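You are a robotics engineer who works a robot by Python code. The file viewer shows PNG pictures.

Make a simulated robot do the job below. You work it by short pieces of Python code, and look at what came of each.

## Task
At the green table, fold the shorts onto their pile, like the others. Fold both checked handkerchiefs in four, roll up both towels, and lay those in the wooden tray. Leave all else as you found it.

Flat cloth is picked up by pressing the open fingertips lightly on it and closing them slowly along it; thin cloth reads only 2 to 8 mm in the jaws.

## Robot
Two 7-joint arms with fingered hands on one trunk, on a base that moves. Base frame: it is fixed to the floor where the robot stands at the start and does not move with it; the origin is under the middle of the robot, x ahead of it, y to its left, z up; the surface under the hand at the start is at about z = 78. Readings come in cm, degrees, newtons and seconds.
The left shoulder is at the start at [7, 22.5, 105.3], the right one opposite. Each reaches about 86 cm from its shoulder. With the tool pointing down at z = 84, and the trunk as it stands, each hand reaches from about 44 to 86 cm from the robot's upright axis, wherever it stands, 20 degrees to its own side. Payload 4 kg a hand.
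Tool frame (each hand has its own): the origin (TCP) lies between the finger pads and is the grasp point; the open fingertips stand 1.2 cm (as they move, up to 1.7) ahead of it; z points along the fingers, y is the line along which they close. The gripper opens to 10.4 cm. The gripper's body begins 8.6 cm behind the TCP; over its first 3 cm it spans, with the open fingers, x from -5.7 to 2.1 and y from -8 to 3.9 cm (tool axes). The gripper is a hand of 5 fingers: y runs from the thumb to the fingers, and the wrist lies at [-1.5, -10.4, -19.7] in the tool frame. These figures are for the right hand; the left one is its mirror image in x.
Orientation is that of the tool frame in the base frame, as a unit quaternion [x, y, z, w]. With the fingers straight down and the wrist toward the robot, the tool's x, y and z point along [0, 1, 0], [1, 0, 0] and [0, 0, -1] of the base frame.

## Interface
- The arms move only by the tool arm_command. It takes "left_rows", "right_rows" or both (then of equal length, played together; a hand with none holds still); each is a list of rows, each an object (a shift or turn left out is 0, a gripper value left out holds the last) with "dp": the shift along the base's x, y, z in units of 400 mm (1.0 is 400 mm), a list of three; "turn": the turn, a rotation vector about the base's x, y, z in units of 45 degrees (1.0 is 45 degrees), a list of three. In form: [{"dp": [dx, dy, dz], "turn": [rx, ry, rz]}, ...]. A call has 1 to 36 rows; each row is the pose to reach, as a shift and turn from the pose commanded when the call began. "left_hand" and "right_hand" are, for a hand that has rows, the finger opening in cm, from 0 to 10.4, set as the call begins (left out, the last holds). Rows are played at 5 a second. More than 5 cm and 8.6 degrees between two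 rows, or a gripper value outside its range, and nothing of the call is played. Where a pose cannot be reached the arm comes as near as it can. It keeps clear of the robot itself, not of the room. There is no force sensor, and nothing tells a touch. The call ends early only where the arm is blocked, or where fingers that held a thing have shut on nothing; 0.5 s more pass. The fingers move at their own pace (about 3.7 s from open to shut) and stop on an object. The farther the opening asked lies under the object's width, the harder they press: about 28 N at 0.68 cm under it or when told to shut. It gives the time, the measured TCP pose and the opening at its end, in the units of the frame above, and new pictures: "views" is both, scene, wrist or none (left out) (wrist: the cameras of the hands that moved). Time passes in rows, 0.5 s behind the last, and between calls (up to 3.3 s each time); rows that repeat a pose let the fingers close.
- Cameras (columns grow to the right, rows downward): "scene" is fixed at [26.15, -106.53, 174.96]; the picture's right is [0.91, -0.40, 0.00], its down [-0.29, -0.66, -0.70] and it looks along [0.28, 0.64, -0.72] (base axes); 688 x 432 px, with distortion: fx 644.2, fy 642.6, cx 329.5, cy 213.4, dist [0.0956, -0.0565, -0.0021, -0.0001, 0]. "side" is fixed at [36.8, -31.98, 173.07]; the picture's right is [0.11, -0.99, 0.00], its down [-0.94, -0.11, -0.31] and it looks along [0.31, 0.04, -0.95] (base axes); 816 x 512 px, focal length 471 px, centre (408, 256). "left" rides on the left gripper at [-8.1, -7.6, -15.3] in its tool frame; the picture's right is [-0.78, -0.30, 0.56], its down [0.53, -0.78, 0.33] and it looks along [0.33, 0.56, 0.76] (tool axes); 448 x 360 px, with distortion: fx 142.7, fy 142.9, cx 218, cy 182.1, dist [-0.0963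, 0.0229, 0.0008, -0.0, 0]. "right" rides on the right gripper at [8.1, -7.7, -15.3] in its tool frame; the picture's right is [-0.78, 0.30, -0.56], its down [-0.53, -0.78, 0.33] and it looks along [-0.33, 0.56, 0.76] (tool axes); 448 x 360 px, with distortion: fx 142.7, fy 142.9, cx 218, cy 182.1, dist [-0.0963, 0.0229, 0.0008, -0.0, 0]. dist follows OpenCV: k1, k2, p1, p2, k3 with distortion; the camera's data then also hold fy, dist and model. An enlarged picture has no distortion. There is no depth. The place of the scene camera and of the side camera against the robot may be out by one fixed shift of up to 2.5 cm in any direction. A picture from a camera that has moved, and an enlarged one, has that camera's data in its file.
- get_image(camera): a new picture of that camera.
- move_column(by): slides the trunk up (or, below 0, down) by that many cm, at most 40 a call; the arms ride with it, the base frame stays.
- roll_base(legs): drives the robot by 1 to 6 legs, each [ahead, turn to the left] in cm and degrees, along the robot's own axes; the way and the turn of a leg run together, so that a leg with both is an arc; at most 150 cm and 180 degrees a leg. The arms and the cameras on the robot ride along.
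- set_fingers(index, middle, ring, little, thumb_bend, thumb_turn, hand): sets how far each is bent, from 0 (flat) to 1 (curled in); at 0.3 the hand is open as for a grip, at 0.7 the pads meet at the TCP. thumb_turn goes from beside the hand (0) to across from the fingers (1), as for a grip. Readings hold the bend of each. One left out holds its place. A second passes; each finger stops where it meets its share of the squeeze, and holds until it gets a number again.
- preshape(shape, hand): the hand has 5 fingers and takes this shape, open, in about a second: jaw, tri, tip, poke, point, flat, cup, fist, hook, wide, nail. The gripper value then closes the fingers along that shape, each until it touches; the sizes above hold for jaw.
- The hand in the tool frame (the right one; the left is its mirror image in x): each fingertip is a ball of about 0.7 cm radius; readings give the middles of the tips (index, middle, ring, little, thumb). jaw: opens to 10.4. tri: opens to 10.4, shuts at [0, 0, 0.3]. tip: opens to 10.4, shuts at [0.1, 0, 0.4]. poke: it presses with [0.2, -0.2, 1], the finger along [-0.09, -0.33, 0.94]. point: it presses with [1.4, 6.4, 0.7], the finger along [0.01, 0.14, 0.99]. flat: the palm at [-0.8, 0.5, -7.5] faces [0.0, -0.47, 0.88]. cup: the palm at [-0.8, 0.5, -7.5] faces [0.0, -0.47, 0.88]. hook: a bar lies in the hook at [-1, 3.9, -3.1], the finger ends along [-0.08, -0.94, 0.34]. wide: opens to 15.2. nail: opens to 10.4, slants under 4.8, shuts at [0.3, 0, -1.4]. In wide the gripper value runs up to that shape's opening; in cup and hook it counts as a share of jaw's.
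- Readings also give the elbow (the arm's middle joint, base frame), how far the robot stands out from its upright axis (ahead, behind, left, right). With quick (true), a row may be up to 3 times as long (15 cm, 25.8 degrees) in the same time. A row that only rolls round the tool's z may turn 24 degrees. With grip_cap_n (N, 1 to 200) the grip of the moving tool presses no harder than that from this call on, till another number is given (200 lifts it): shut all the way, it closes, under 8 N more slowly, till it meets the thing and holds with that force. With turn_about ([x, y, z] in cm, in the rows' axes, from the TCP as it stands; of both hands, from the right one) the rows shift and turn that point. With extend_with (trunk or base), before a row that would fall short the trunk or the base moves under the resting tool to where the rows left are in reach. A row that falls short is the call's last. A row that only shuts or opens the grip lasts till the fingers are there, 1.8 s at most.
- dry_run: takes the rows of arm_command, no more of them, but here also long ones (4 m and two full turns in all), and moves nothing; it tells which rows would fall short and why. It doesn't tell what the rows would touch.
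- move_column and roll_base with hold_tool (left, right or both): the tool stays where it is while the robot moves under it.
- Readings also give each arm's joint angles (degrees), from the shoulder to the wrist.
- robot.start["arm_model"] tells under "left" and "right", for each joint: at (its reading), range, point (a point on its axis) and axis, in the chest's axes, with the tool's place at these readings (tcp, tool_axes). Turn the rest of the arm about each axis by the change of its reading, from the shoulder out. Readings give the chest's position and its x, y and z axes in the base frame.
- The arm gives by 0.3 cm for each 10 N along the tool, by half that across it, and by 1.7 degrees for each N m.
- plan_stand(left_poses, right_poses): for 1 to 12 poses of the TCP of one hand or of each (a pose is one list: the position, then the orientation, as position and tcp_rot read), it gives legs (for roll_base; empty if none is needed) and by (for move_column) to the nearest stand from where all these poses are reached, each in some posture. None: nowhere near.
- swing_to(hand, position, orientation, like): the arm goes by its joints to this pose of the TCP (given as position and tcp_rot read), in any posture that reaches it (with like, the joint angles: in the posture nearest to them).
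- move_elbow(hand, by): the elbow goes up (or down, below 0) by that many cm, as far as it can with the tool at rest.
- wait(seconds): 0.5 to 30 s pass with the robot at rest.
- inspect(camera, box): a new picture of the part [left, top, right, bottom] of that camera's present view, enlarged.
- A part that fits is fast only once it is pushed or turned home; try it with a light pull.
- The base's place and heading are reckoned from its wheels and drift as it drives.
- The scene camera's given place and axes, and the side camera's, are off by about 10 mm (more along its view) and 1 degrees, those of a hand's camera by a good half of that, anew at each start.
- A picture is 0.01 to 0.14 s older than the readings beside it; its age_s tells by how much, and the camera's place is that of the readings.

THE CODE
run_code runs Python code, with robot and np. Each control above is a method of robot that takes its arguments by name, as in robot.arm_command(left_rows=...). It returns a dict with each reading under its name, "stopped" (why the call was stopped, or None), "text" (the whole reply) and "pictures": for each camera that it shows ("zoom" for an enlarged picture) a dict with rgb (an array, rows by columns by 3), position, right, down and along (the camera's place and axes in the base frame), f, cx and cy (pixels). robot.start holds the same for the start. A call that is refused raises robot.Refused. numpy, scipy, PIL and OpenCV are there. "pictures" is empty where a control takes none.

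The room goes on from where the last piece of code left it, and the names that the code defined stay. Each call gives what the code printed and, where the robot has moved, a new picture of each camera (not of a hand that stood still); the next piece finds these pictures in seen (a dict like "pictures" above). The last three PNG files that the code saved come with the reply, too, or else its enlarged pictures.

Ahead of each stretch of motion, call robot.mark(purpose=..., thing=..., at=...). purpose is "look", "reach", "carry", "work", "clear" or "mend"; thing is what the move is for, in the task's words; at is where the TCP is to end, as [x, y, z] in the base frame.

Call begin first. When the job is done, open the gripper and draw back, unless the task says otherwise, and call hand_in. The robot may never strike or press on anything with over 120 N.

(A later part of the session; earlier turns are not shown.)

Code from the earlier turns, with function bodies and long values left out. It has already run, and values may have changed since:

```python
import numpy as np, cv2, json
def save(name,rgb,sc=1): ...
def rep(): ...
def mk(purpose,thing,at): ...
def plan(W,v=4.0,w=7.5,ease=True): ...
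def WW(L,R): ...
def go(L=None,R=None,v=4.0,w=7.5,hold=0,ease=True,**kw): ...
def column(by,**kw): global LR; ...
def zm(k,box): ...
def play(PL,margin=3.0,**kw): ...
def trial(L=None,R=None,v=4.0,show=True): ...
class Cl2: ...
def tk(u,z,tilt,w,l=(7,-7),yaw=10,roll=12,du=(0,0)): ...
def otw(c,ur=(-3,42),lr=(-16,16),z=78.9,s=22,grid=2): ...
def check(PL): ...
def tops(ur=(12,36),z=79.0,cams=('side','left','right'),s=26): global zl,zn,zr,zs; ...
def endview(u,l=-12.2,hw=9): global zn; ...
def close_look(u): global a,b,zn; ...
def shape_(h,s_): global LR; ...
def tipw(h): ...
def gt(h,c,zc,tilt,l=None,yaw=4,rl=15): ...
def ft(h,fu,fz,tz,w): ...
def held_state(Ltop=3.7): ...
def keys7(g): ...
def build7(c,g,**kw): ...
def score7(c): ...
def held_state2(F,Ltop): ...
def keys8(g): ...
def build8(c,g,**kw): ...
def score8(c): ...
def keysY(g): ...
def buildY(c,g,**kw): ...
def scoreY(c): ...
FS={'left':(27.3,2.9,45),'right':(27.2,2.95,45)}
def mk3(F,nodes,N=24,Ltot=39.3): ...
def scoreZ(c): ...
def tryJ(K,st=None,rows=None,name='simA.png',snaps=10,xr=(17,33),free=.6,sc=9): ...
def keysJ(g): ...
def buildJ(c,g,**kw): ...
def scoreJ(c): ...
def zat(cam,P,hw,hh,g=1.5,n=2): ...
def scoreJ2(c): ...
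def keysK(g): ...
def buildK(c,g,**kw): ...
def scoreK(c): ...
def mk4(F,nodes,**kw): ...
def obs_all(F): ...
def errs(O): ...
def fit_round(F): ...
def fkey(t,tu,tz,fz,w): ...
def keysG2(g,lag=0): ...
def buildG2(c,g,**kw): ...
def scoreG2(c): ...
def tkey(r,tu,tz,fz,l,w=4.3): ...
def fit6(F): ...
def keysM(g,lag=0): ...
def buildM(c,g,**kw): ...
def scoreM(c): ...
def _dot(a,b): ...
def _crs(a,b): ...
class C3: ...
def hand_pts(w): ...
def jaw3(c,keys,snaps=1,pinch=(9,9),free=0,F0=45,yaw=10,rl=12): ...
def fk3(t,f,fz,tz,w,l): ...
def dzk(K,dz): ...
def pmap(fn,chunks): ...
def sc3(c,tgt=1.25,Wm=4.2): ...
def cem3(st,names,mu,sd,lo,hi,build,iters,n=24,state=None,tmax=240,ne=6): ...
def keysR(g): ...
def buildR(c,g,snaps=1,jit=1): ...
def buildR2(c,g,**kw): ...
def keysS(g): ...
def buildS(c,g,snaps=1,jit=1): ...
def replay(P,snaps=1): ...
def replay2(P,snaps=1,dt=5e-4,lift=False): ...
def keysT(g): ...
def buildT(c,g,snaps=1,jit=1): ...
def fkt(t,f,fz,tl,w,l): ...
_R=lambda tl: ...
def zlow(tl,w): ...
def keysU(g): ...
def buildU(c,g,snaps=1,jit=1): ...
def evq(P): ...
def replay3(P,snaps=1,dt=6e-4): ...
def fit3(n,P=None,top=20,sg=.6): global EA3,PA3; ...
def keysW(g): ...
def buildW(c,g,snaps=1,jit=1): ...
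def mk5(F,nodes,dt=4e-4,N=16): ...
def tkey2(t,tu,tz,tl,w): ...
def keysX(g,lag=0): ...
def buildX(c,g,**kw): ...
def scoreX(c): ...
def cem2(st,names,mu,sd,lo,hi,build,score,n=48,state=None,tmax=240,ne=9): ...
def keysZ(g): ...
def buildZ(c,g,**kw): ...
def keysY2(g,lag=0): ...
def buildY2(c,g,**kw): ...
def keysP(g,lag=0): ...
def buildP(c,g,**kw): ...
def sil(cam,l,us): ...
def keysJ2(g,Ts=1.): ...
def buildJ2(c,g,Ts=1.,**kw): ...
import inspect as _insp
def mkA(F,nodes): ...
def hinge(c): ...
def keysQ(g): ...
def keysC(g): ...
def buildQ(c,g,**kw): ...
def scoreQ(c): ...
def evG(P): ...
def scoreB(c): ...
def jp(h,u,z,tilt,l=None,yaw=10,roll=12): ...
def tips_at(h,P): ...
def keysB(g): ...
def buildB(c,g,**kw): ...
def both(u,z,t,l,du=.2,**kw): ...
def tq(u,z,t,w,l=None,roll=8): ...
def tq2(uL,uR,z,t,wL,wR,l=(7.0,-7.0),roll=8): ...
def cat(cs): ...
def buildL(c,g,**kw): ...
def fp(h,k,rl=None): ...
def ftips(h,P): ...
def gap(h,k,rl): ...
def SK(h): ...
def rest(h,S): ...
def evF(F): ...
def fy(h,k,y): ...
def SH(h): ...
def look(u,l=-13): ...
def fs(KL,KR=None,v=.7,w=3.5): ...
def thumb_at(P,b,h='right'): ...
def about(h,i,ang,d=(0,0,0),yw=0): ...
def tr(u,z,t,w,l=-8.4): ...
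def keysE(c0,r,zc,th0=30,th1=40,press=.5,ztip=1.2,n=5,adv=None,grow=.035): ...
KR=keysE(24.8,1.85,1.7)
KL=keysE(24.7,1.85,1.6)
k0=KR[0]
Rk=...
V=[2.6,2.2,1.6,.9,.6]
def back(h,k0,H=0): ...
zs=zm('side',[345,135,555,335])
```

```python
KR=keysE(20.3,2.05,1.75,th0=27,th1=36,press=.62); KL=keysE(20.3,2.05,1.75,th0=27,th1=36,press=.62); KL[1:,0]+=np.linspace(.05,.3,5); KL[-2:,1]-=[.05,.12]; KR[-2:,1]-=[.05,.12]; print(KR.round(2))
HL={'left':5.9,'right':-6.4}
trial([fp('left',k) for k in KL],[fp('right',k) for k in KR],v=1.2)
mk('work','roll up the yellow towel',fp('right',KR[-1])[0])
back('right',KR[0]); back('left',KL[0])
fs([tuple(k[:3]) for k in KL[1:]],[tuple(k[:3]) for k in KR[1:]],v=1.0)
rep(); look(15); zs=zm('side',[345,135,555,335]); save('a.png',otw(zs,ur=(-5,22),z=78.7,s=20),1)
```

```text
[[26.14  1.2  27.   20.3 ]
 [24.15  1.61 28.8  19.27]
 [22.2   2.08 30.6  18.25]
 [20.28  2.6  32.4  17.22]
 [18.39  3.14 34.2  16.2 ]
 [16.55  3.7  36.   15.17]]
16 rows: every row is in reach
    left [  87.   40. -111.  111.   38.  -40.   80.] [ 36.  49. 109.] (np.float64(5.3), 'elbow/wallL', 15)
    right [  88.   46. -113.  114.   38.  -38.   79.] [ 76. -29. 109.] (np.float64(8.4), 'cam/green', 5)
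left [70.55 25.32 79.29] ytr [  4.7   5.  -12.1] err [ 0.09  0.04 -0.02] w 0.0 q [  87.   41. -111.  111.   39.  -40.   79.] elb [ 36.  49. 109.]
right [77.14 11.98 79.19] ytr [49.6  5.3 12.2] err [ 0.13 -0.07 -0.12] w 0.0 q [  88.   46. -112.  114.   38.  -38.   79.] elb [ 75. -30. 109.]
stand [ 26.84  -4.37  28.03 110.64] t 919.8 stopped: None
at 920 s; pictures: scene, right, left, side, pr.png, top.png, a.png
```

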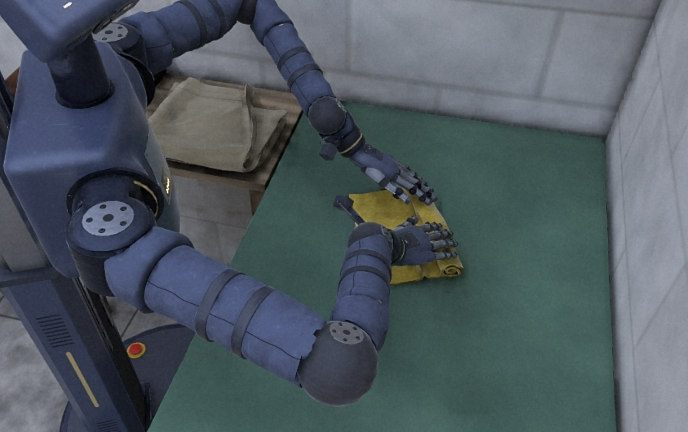

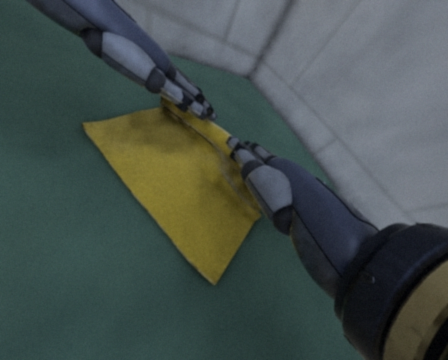

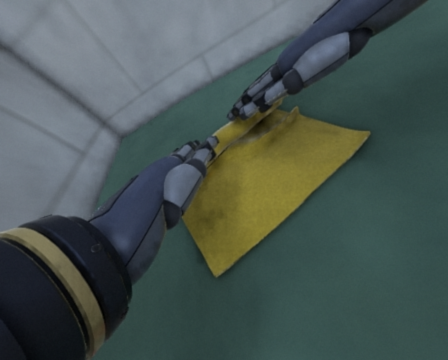

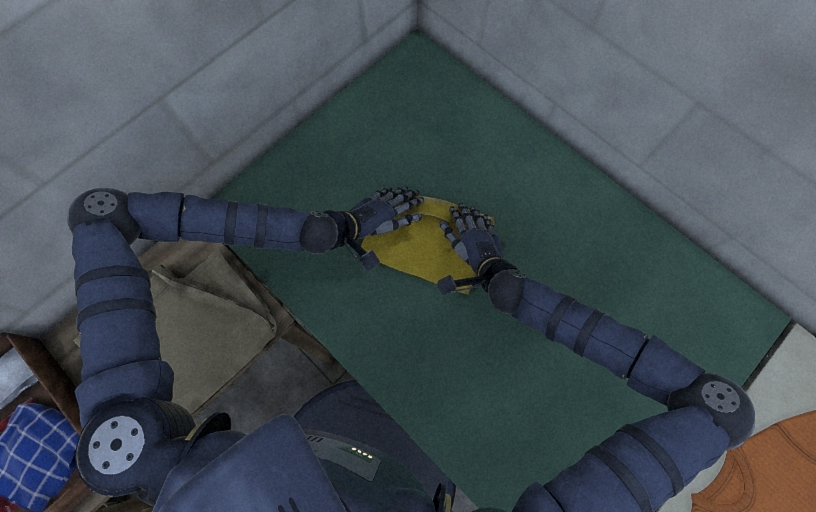

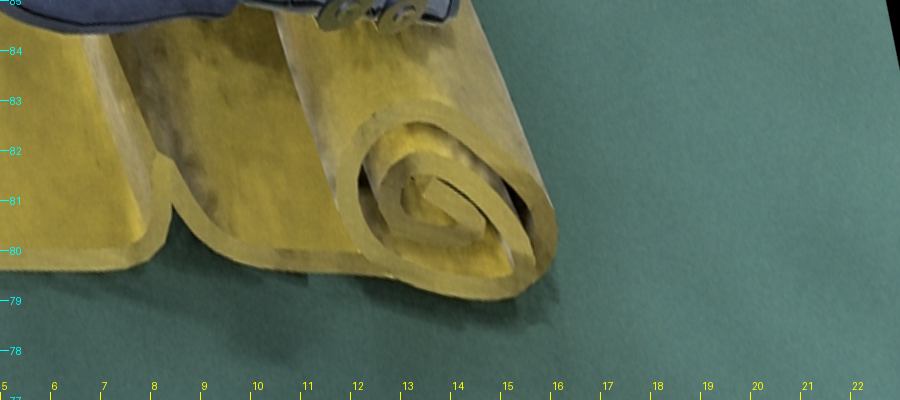

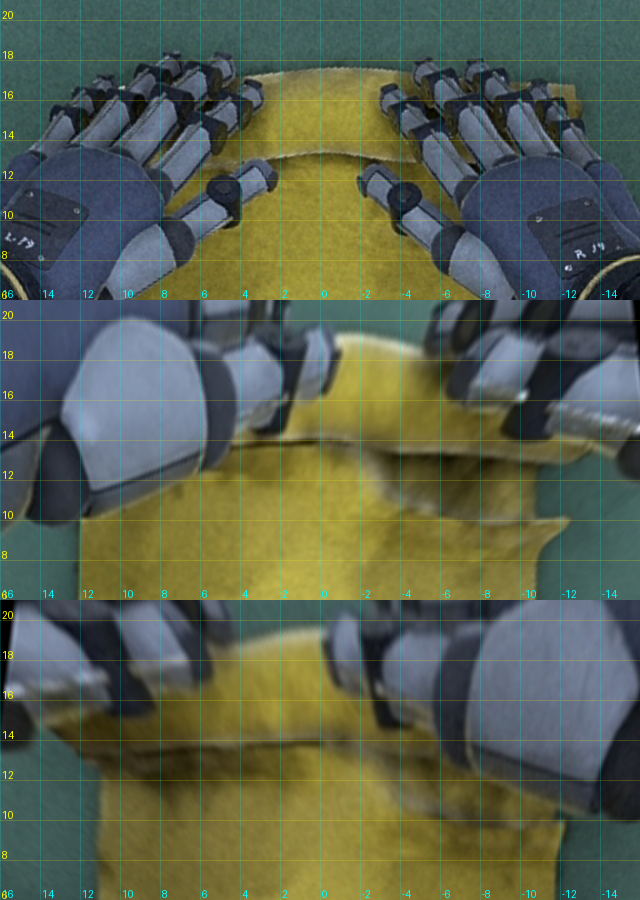

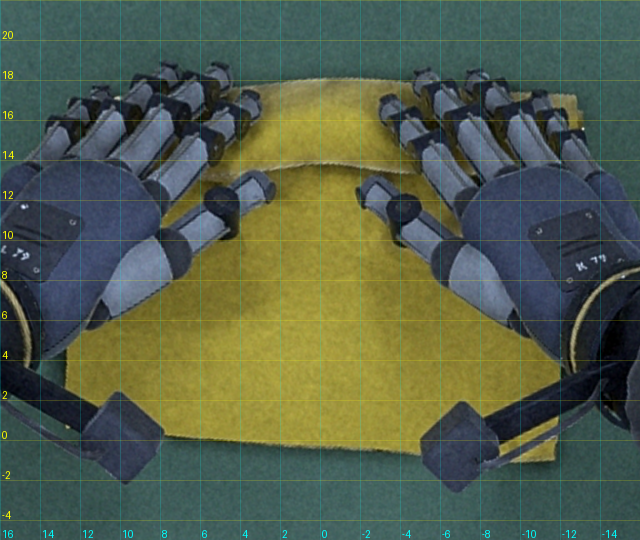

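```python
mk('mend','smooth the yellow towel',tr(0.3,.93,14,6.65,l=-8.7)[0])
column(12,hold_tool='both'); rep()
go(R=[fp('right',(17.0,4.7,35)),fp('right',(16.5,9.0,34))],v=[1,2.2],w=4,margin=2)
shape_('right','jaw'); print(tipw('right'))
Rk=[tr(2.6,3.6,12,6.65,l=-8.8),tr(2.5,2.2,16,6.65,l=-8.9),tr(2.4,.93,17,6.65,l=-8.9),tr(.5,.93,17,6.65,l=-8.7)]
V=[.6,.6,.6,.45]; trial(R=Rk,v=V); endview(12,l=-12.5)
```

```text
left [70.49 25.34 79.15] ytr [  4.7   5.  -12.1] err [0. 0. 0.] w 0.0 q [  70.   36. -111.   98.   20.  -32.   86.] elb [ 37.  47. 113.]
right [77.06 12.01 79.14] ytr [49.8  5.3 12.2] err [0. 0. 0.] w 0.0 q [  70.   41. -111.  100.   18.  -31.   87.] elb [ 74. -27. 113.]
stand [ 26.83  -4.35  28.03 122.78] t 922.2 stopped: None
[[11.74 -4.79  6.59]
 [12.49 -6.25  6.15]
 [13.71 -7.61  6.6 ]
 [13.6  -9.87  8.02]
 [ 1.1  -8.65  5.2 ]]
12 rows: every row is in reach
    right [  58.   41. -105.  112.   -9.  -65.  108.] [ 72. -28. 108.] (np.float64(12.9), 'wrist/green', 11)
at 924 s; pictures: scene, right, side, pr.png
```

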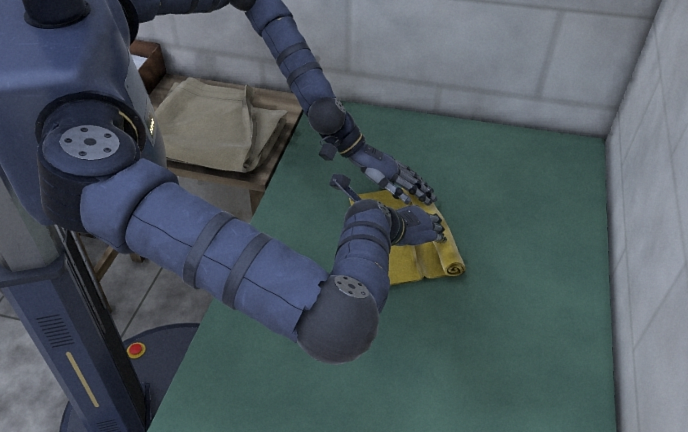

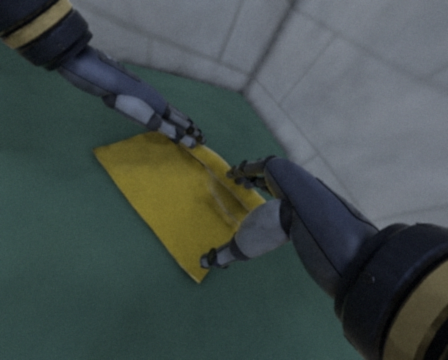

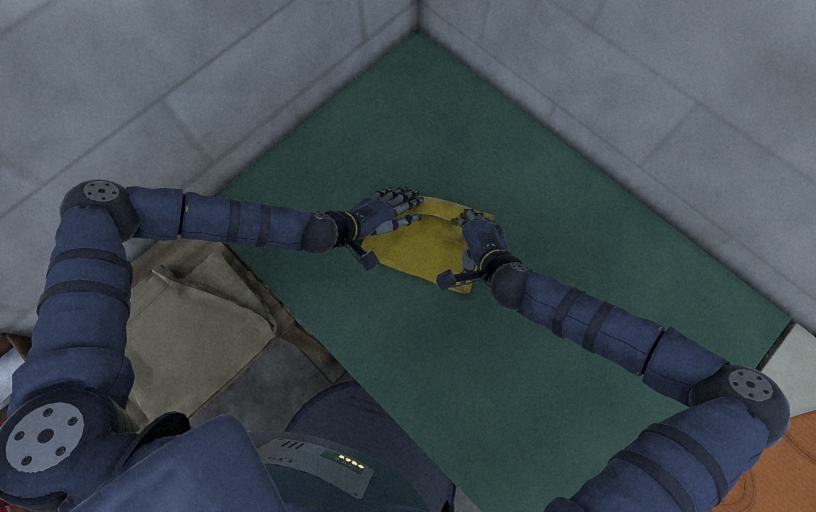

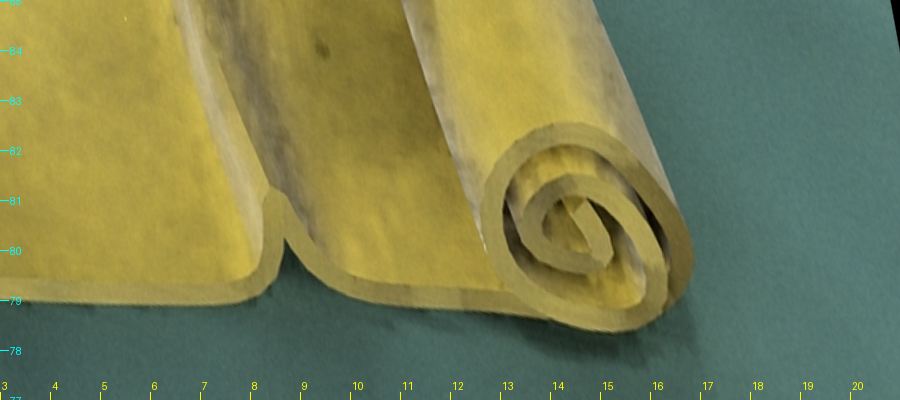

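```python
def trf(fu,fz,tz,w,l=-8.4):
    t=np.degrees(np.arcsin((fz-tz)/(w+1.5))); return tr(fu-(w+1.5)*np.cos(np.radians(t)),tz,t,w,l)
Rk=[trf(15.0,6.0,3.4,8.2),trf(15.1,4.8,1.9,8.2),trf(15.1,4.2,.98,8.2)]
PLn=plan(WW(None,Rk),[.9,.6,.4],4,True); check(PLn); play(PLn,rh=8.2,margin=2); print(tipw('right'))
rows=[trf(15.1,4.2,.98-.08*min(1,3*a),8.2+2.1*a,l=-8.4+.15*a) for a in (.22,.48,.74,.98,1,1)]
play({'right':rows},rh=10.3,margin=2)
print(tipw('right')); close_look(12); endview(10,l=-12.5); zs=zm('side',[345,135,555,335]); save('b.png',otw(zs,ur=(-6,22),z=78.7,s=20),1)
```

```text
right step 1.0 cm 3.9 deg [  60.   37. -102.  103.   -6.  -59.  106.] [ 73. -26. 109.] (np.float64(12.7), 'wrist/green', 10)
[[ 15.05  -7.52   4.33]
 [ 15.19  -9.19   4.21]
 [ 15.23 -10.89   4.35]
 [ 14.89 -12.62   5.53]
 [  5.97  -8.33   1.23]]
[[ 14.84  -7.23   4.39]
 [ 15.13  -9.04   4.12]
 [ 15.26 -10.69   4.33]
 [ 14.58 -12.42   5.9 ]
 [  3.81  -8.23   1.15]]
at 929 s; pictures: scene, right, side, a.png, pr.png, b.png
```

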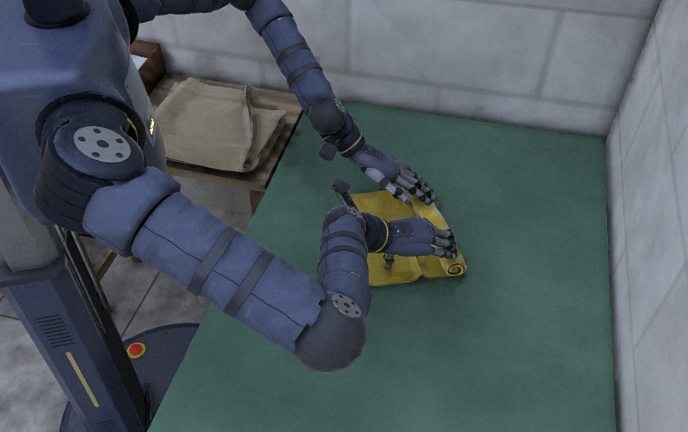

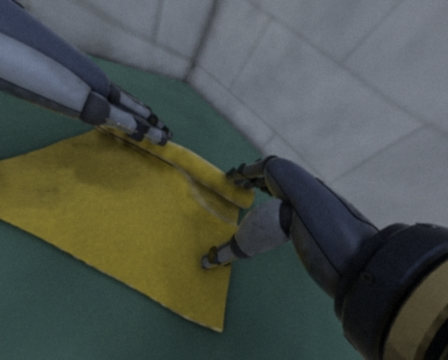

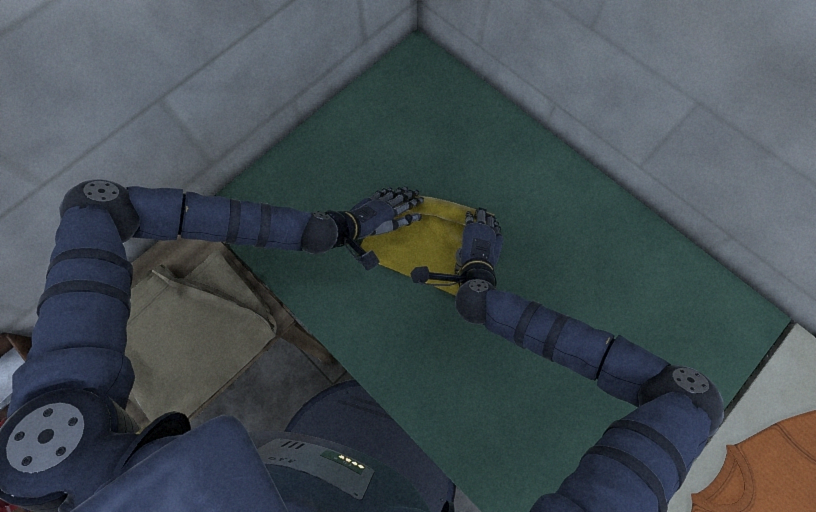

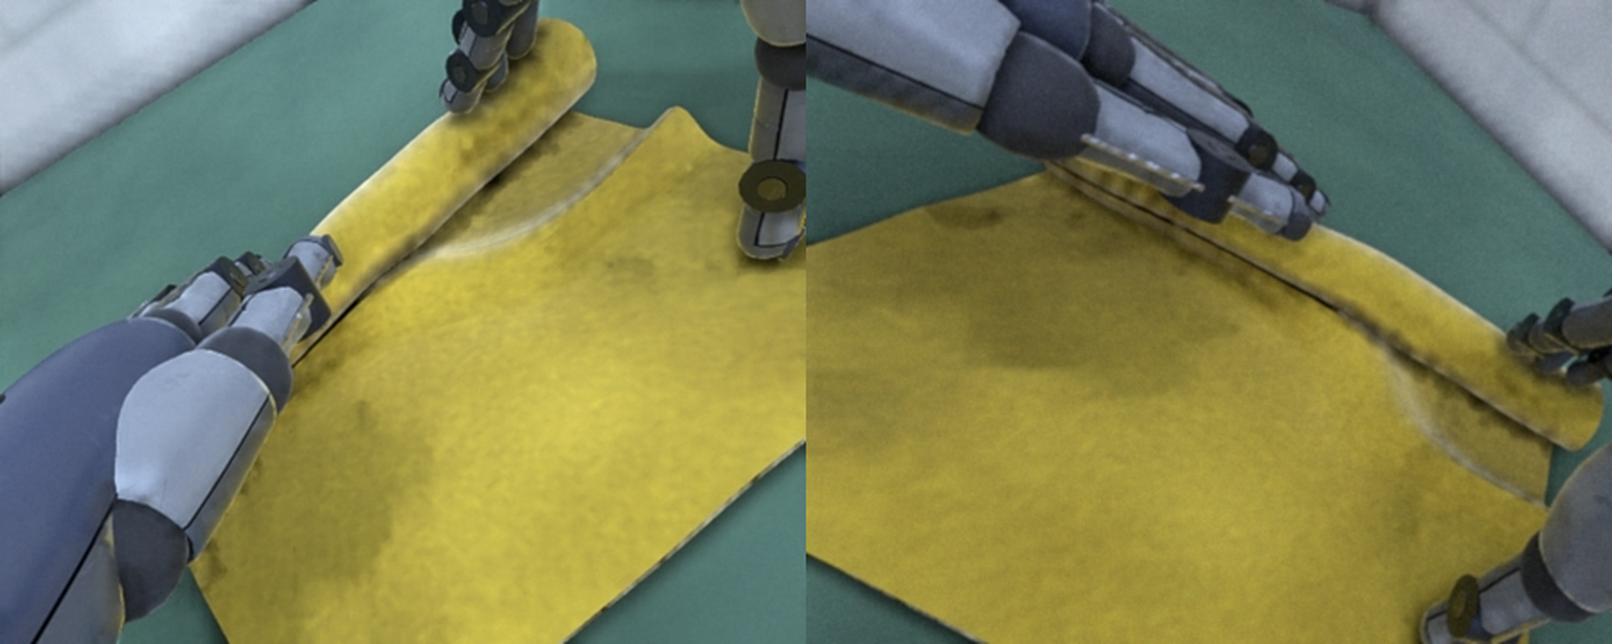

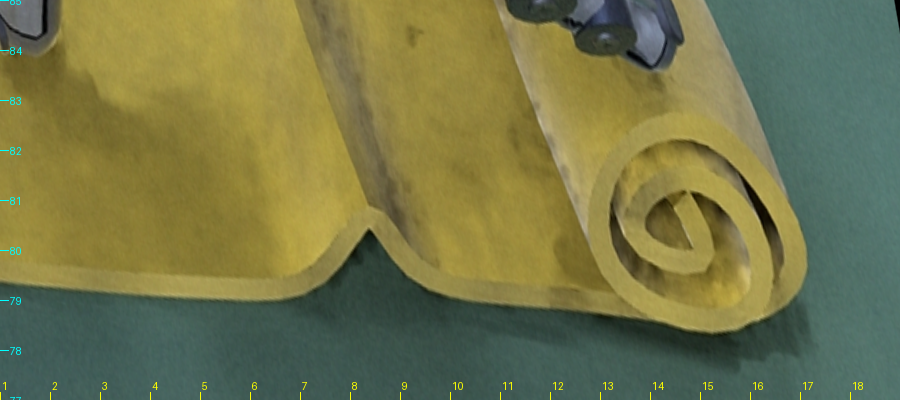

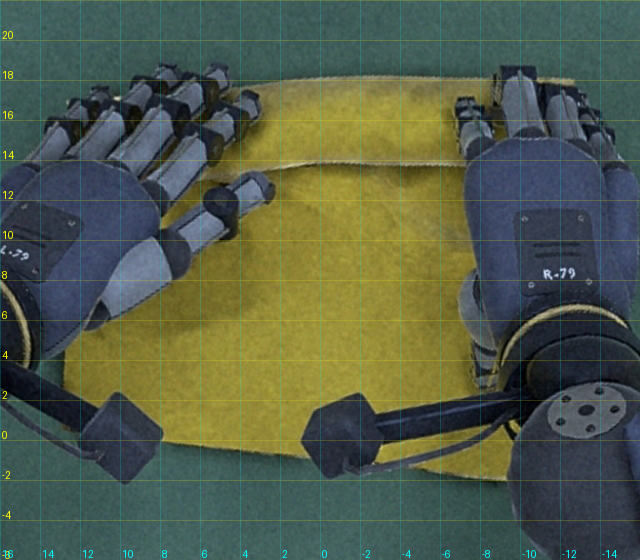

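```python
def tlf(fu,fz,tz,w,l=7.6):
    t=np.degrees(np.arcsin((fz-tz)/(w+1.5))); return tk(fu-(w+1.5)*np.cos(np.radians(t)),tz,t,w,l=(l,0),yaw=4,roll=7)[0]
go(L=[fp('left',(17.3,4.7,35)),fp('left',(16.8,9.0,34))],v=[1,2.2],w=4,margin=2)
shape_('left','jaw')
Lk=[tlf(15.0,6.0,3.4,8.0),tlf(15.1,4.7,1.8,8.0),tlf(15.1,3.9,.8,8.0)]
PLn=plan(WW(Lk,None),[.9,.6,.4],4,True); check(PLn); play(PLn,lh=8.0,margin=2); print(tipw('left'))
close_look(12); tops(ur=(2,20),z=79.4,cams=('left','right'),s=22)
```

```text
left step 0.9 cm 3.8 deg [  60.   31. -102.  100.   -5.  -61.  106.] [ 37.  44. 108.] (np.float64(6.3), 'elbow/wallL', 0)
[[14.99  6.74  4.09]
 [15.08  8.39  3.98]
 [15.2  10.12  4.04]
 [14.91 11.9   5.42]
 [ 6.08  7.61  1.  ]]
at 933 s; pictures: scene, left, side, a.png, pr.png, top.png
```

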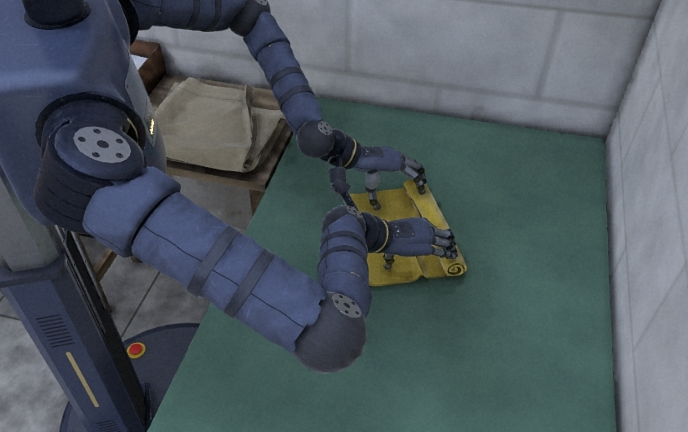

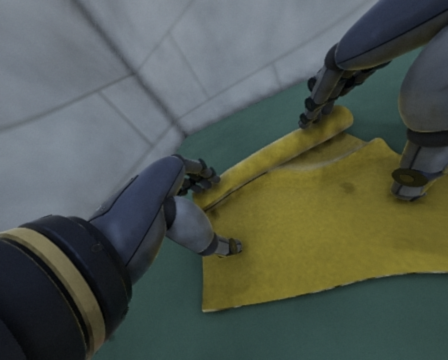

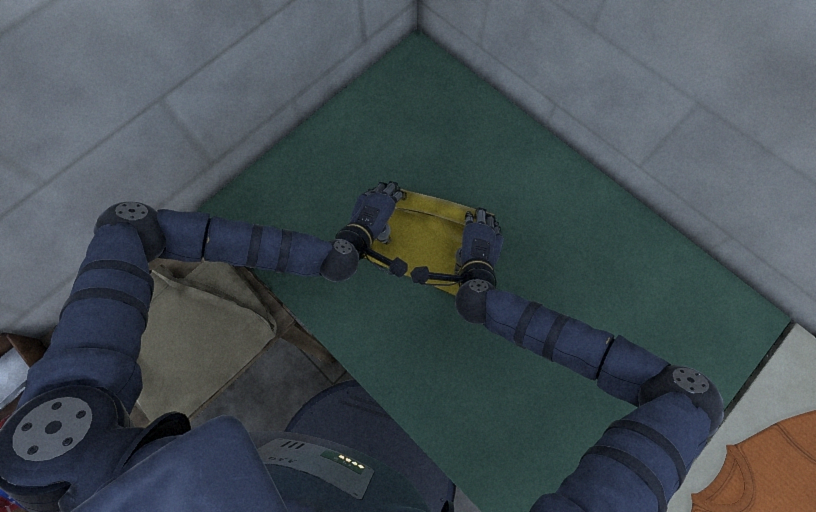

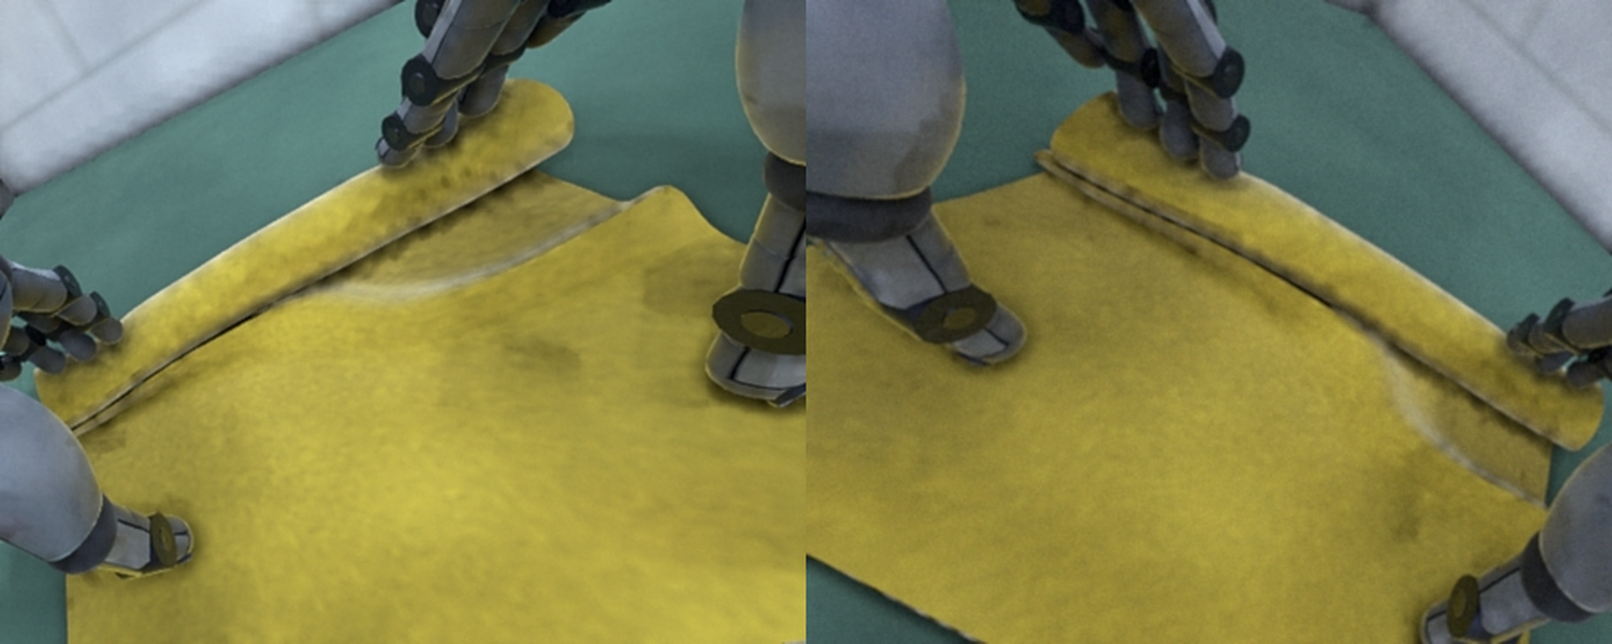

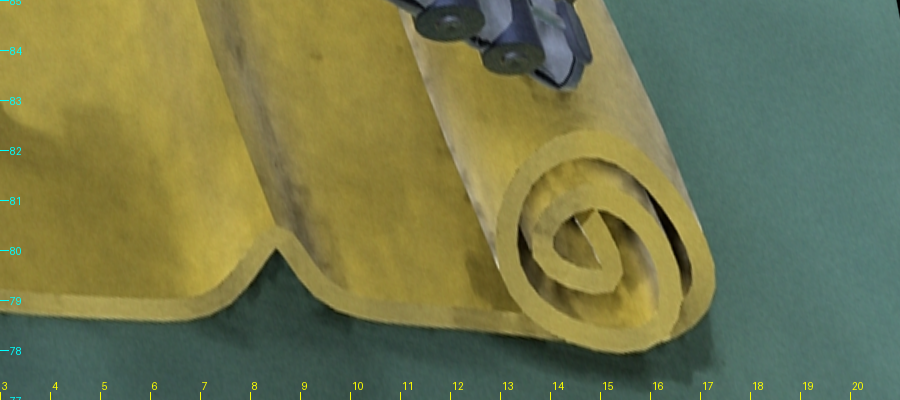

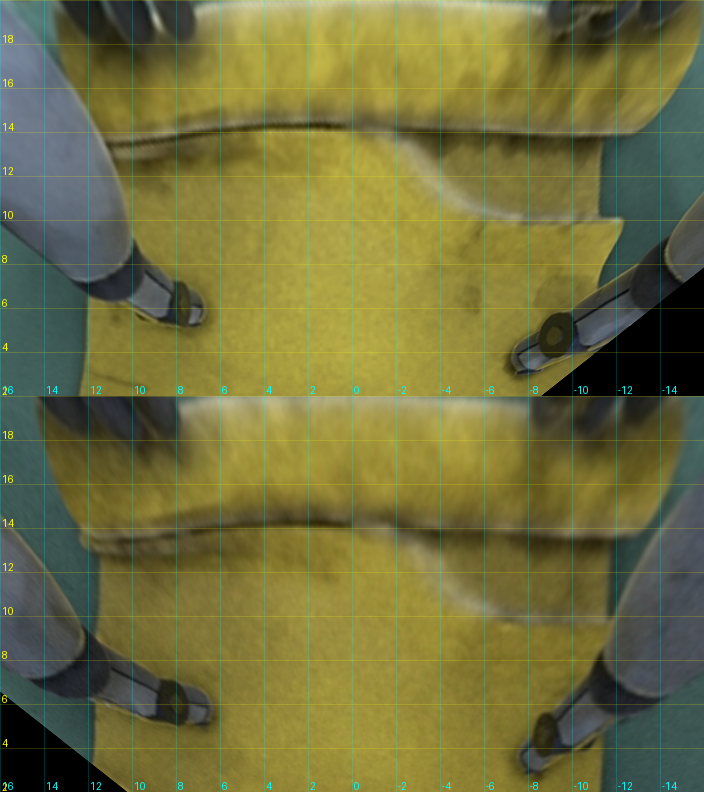

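```python
r0=about('right',1,1.15,(0,0,0))
go(R=[r0],v=.3,margin=2)
Lrows=[tlf(15.1,3.9,.8-.12*min(1,3*a),8.0+2.4*a,l=7.6) for a in (.2,.43,.66,.89,1,1)]
Rrows=[about('right',4,a1,(-1.35*a2,0,0)) for a1,a2 in ((1.5,.05),(3,.25),(3.5,.5),(3.5,.75),(3.5,1),(3.5,1))]
PLn={'left':Lrows,'right':Rrows}; check(PLn); play(PLn,lh=10.4,margin=2)
print(tipw('left'),tipw('right')); close_look(12); zs=zm('side',[345,135,555,335]); save('b.png',otw(zs,ur=(-6,22),z=78.7,s=20),1)
```

```text
left step 0.3 cm 0.9 deg [  62.   32. -103.  102.    0.  -61.  104.] [ 37.  45. 109.] (np.float64(9.3), 'elbow/wallL', 4)
right step 0.4 cm 1.5 deg [  59.   38. -103.  107.  -10.  -63.  108.] [ 73. -27. 108.] (np.float64(12.5), 'wrist/green', 5)
[[14.94  6.62  4.19]
 [15.18  8.27  3.87]
 [15.14 10.06  4.02]
 [14.61 11.73  5.65]
 [ 3.69  7.62  0.96]] [[ 13.27  -7.21   5.04]
 [ 13.57  -9.03   4.8 ]
 [ 13.69 -10.67   5.02]
 [ 12.88 -12.4    6.53]
 [  2.53  -8.2    0.95]]
at 937 s; pictures: scene, right, left, side, a.png, pr.png, b.png
```

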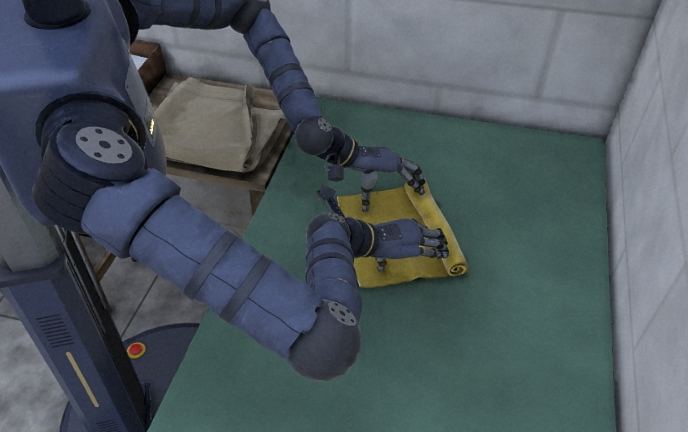

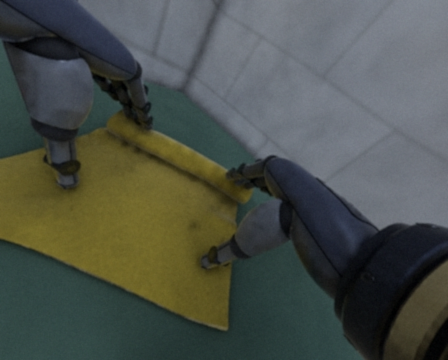

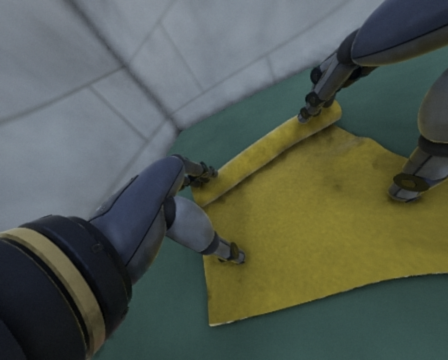

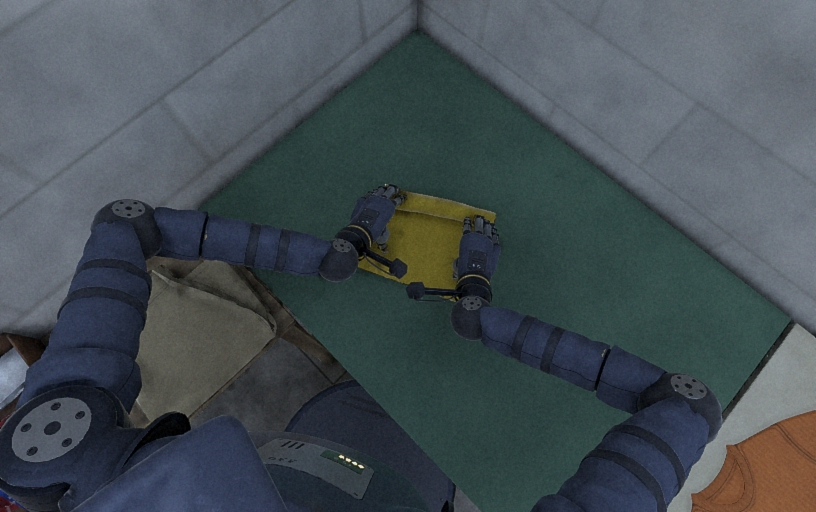

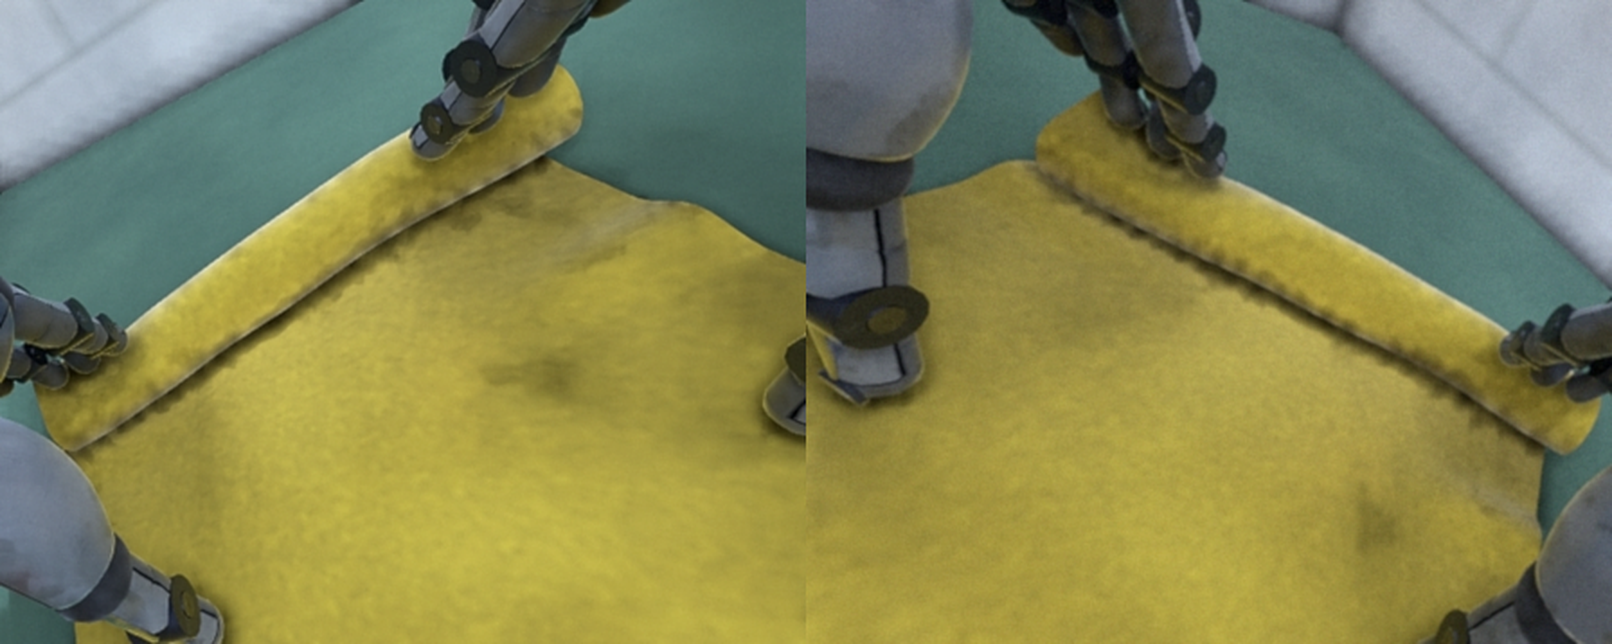

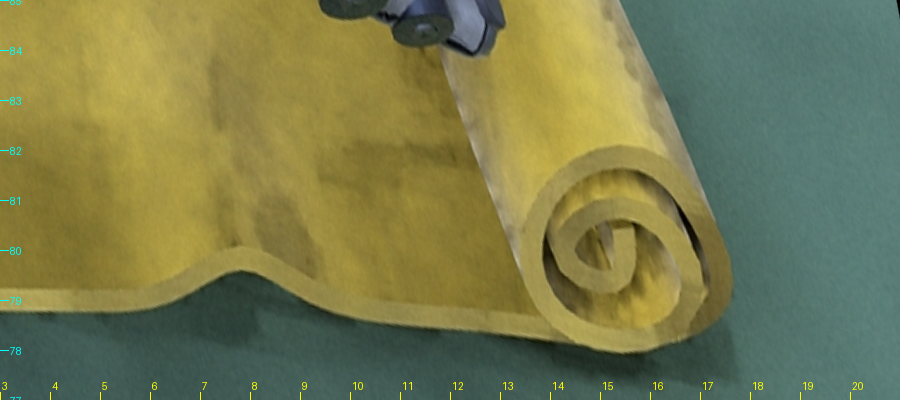

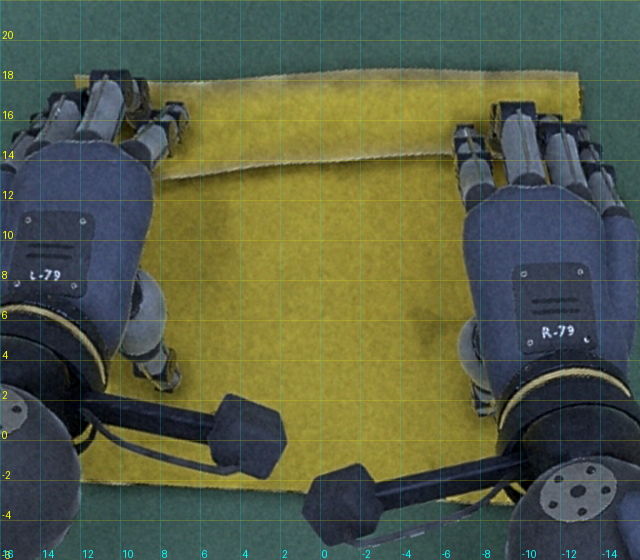

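```python
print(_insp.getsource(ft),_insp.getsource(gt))
def cyc(c,r,press=.5,ph0=103,ph1=8,n=6):
    D=r+.73-press; out=[]
    for a in np.linspace(0,1,n+1):
        th=np.radians((ph0-ph1)*a); ph=np.radians(ph0)-th; rr=r+.03*r*th; Dd=D+rr-r
        out.append((c-r*th*1.03+Dd*np.sin(ph),rr-.08+Dd*np.cos(ph)))
    return out
def passkeys(c,r,**kw):
    K=cyc(c,r,**kw); return [(c+r+.7,2*r+1.6,4.0),(c+r+1.5,3.2,3.0),(c+r+1.05,1.35,2.3)],[(u,z,max(2.3,z-1.6)) for u,z in K]
pre,K=passkeys(15.8,2.1); print(np.round(pre,2),np.round(K,2))
trial([ft('left',u-.6,z,tz,9) for u,z,tz in pre+K],[ft('right',u,z,tz,9) for u,z,tz in pre+K],v=1.2)
print(tips_at('right',ft('right',*K[2],9)),tips_at('left',ft('left',*K[2],9)))
```

```text
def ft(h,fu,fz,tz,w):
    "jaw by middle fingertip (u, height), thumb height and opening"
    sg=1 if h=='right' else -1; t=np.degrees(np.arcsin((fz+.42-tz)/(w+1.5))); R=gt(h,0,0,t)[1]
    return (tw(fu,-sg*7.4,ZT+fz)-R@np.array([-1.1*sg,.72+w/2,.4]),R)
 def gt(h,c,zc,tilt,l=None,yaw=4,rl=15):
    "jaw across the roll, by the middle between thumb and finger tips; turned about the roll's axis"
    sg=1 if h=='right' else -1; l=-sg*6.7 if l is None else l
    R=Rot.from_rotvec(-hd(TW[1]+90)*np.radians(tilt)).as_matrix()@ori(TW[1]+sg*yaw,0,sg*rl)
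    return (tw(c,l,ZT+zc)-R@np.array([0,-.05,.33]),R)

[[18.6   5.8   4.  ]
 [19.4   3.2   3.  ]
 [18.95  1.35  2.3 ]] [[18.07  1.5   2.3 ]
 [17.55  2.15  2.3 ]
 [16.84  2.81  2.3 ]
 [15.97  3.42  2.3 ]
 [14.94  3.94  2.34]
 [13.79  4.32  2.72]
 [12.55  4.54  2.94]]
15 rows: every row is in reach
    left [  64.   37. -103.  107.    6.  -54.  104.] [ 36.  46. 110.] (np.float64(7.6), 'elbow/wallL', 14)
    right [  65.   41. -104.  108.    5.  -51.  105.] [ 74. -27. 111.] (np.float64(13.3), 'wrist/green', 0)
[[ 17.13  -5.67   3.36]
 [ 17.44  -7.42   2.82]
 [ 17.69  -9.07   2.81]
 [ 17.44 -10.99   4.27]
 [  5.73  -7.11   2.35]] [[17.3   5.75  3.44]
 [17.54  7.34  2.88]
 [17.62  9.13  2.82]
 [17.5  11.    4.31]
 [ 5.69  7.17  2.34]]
at 939 s; pictures: scene, side
```

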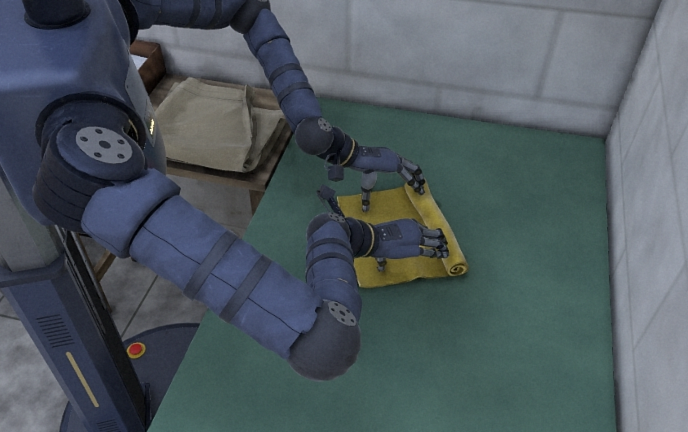

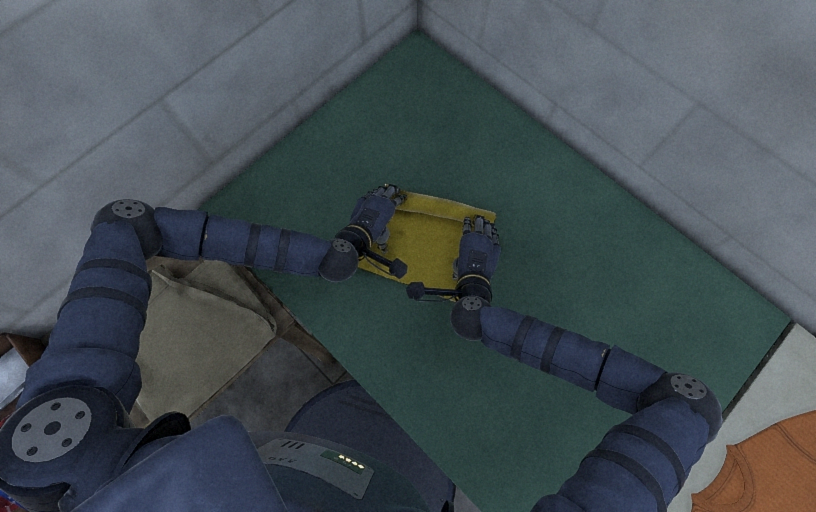

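```python
def behind(h,c,r,first=None,w=9):
    pre,_=passkeys(c,r); W=([first] if first else [])+[ft(h,u,z,tz,w) for u,z,tz in pre]
    return W,([.7] if first else [])+[1.8,1.5,1.0]
def dopass(cL,cR,r,v=.7,w=9,**kw):
    KL=passkeys(cL,r,**kw)[1]; KR=passkeys(cR[0],r,**kw)[1]; sk=np.linspace(0,cR[1],len(KR))
    Lk=[ft('left',u,z,tz,w) for u,z,tz in KL]; Rk=[ft('right',u-s,z,tz,w) for (u,z,tz),s in zip(KR,sk)]
    mk('work','roll up the yellow towel',Rk[-1][0]); go(Lk,Rk,v=v,w=5,margin=2)
mk('work','roll up the yellow towel',ft('right',19,1.35,2.3,9)[0])
W,V=behind('right',15.8,2.1,about('right',1,-6,(0,0,.7))); go(R=W,v=V,w=5,rh=9,margin=2)
W,V=behind('left',15.3,2.1,about('left',1,-5,(.1,0,1.1))); go(L=W,v=V,w=5,lh=9,margin=2)
dopass(15.35,(15.85,.3),2.1,ph1=15)
rep(); print(tipw('left')[1],tipw('right')[1]); close_look(10); zs=zm('side',[345,135,555,335]); save('b.png',otw(zs,ur=(-8,20),z=78.7,s=20),1)
```

```text
left [71.27 25.39 82.41] ytr [ 21.1  11.3 -13.9] err [0.03 0.07 0.11] w 9.29 q [  64.   36. -102.  106.    7.  -54.  103.] elb [ 36.  46. 110.]
right [77.62 13.34 82.38] ytr [34.2 10.9 13.9] err [-0.08  0.    0.08] w 9.0 q [  64.   41. -103.  107.    7.  -51.  103.] elb [ 74. -28. 111.]
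stand [ 26.83  -4.35  28.03 122.65] t 946.9 stopped: None
[12.72  7.46  4.55] [12.84 -7.36  4.4 ]
at 947 s; pictures: scene, right, left, side, a.png, pr.png, b.png
```

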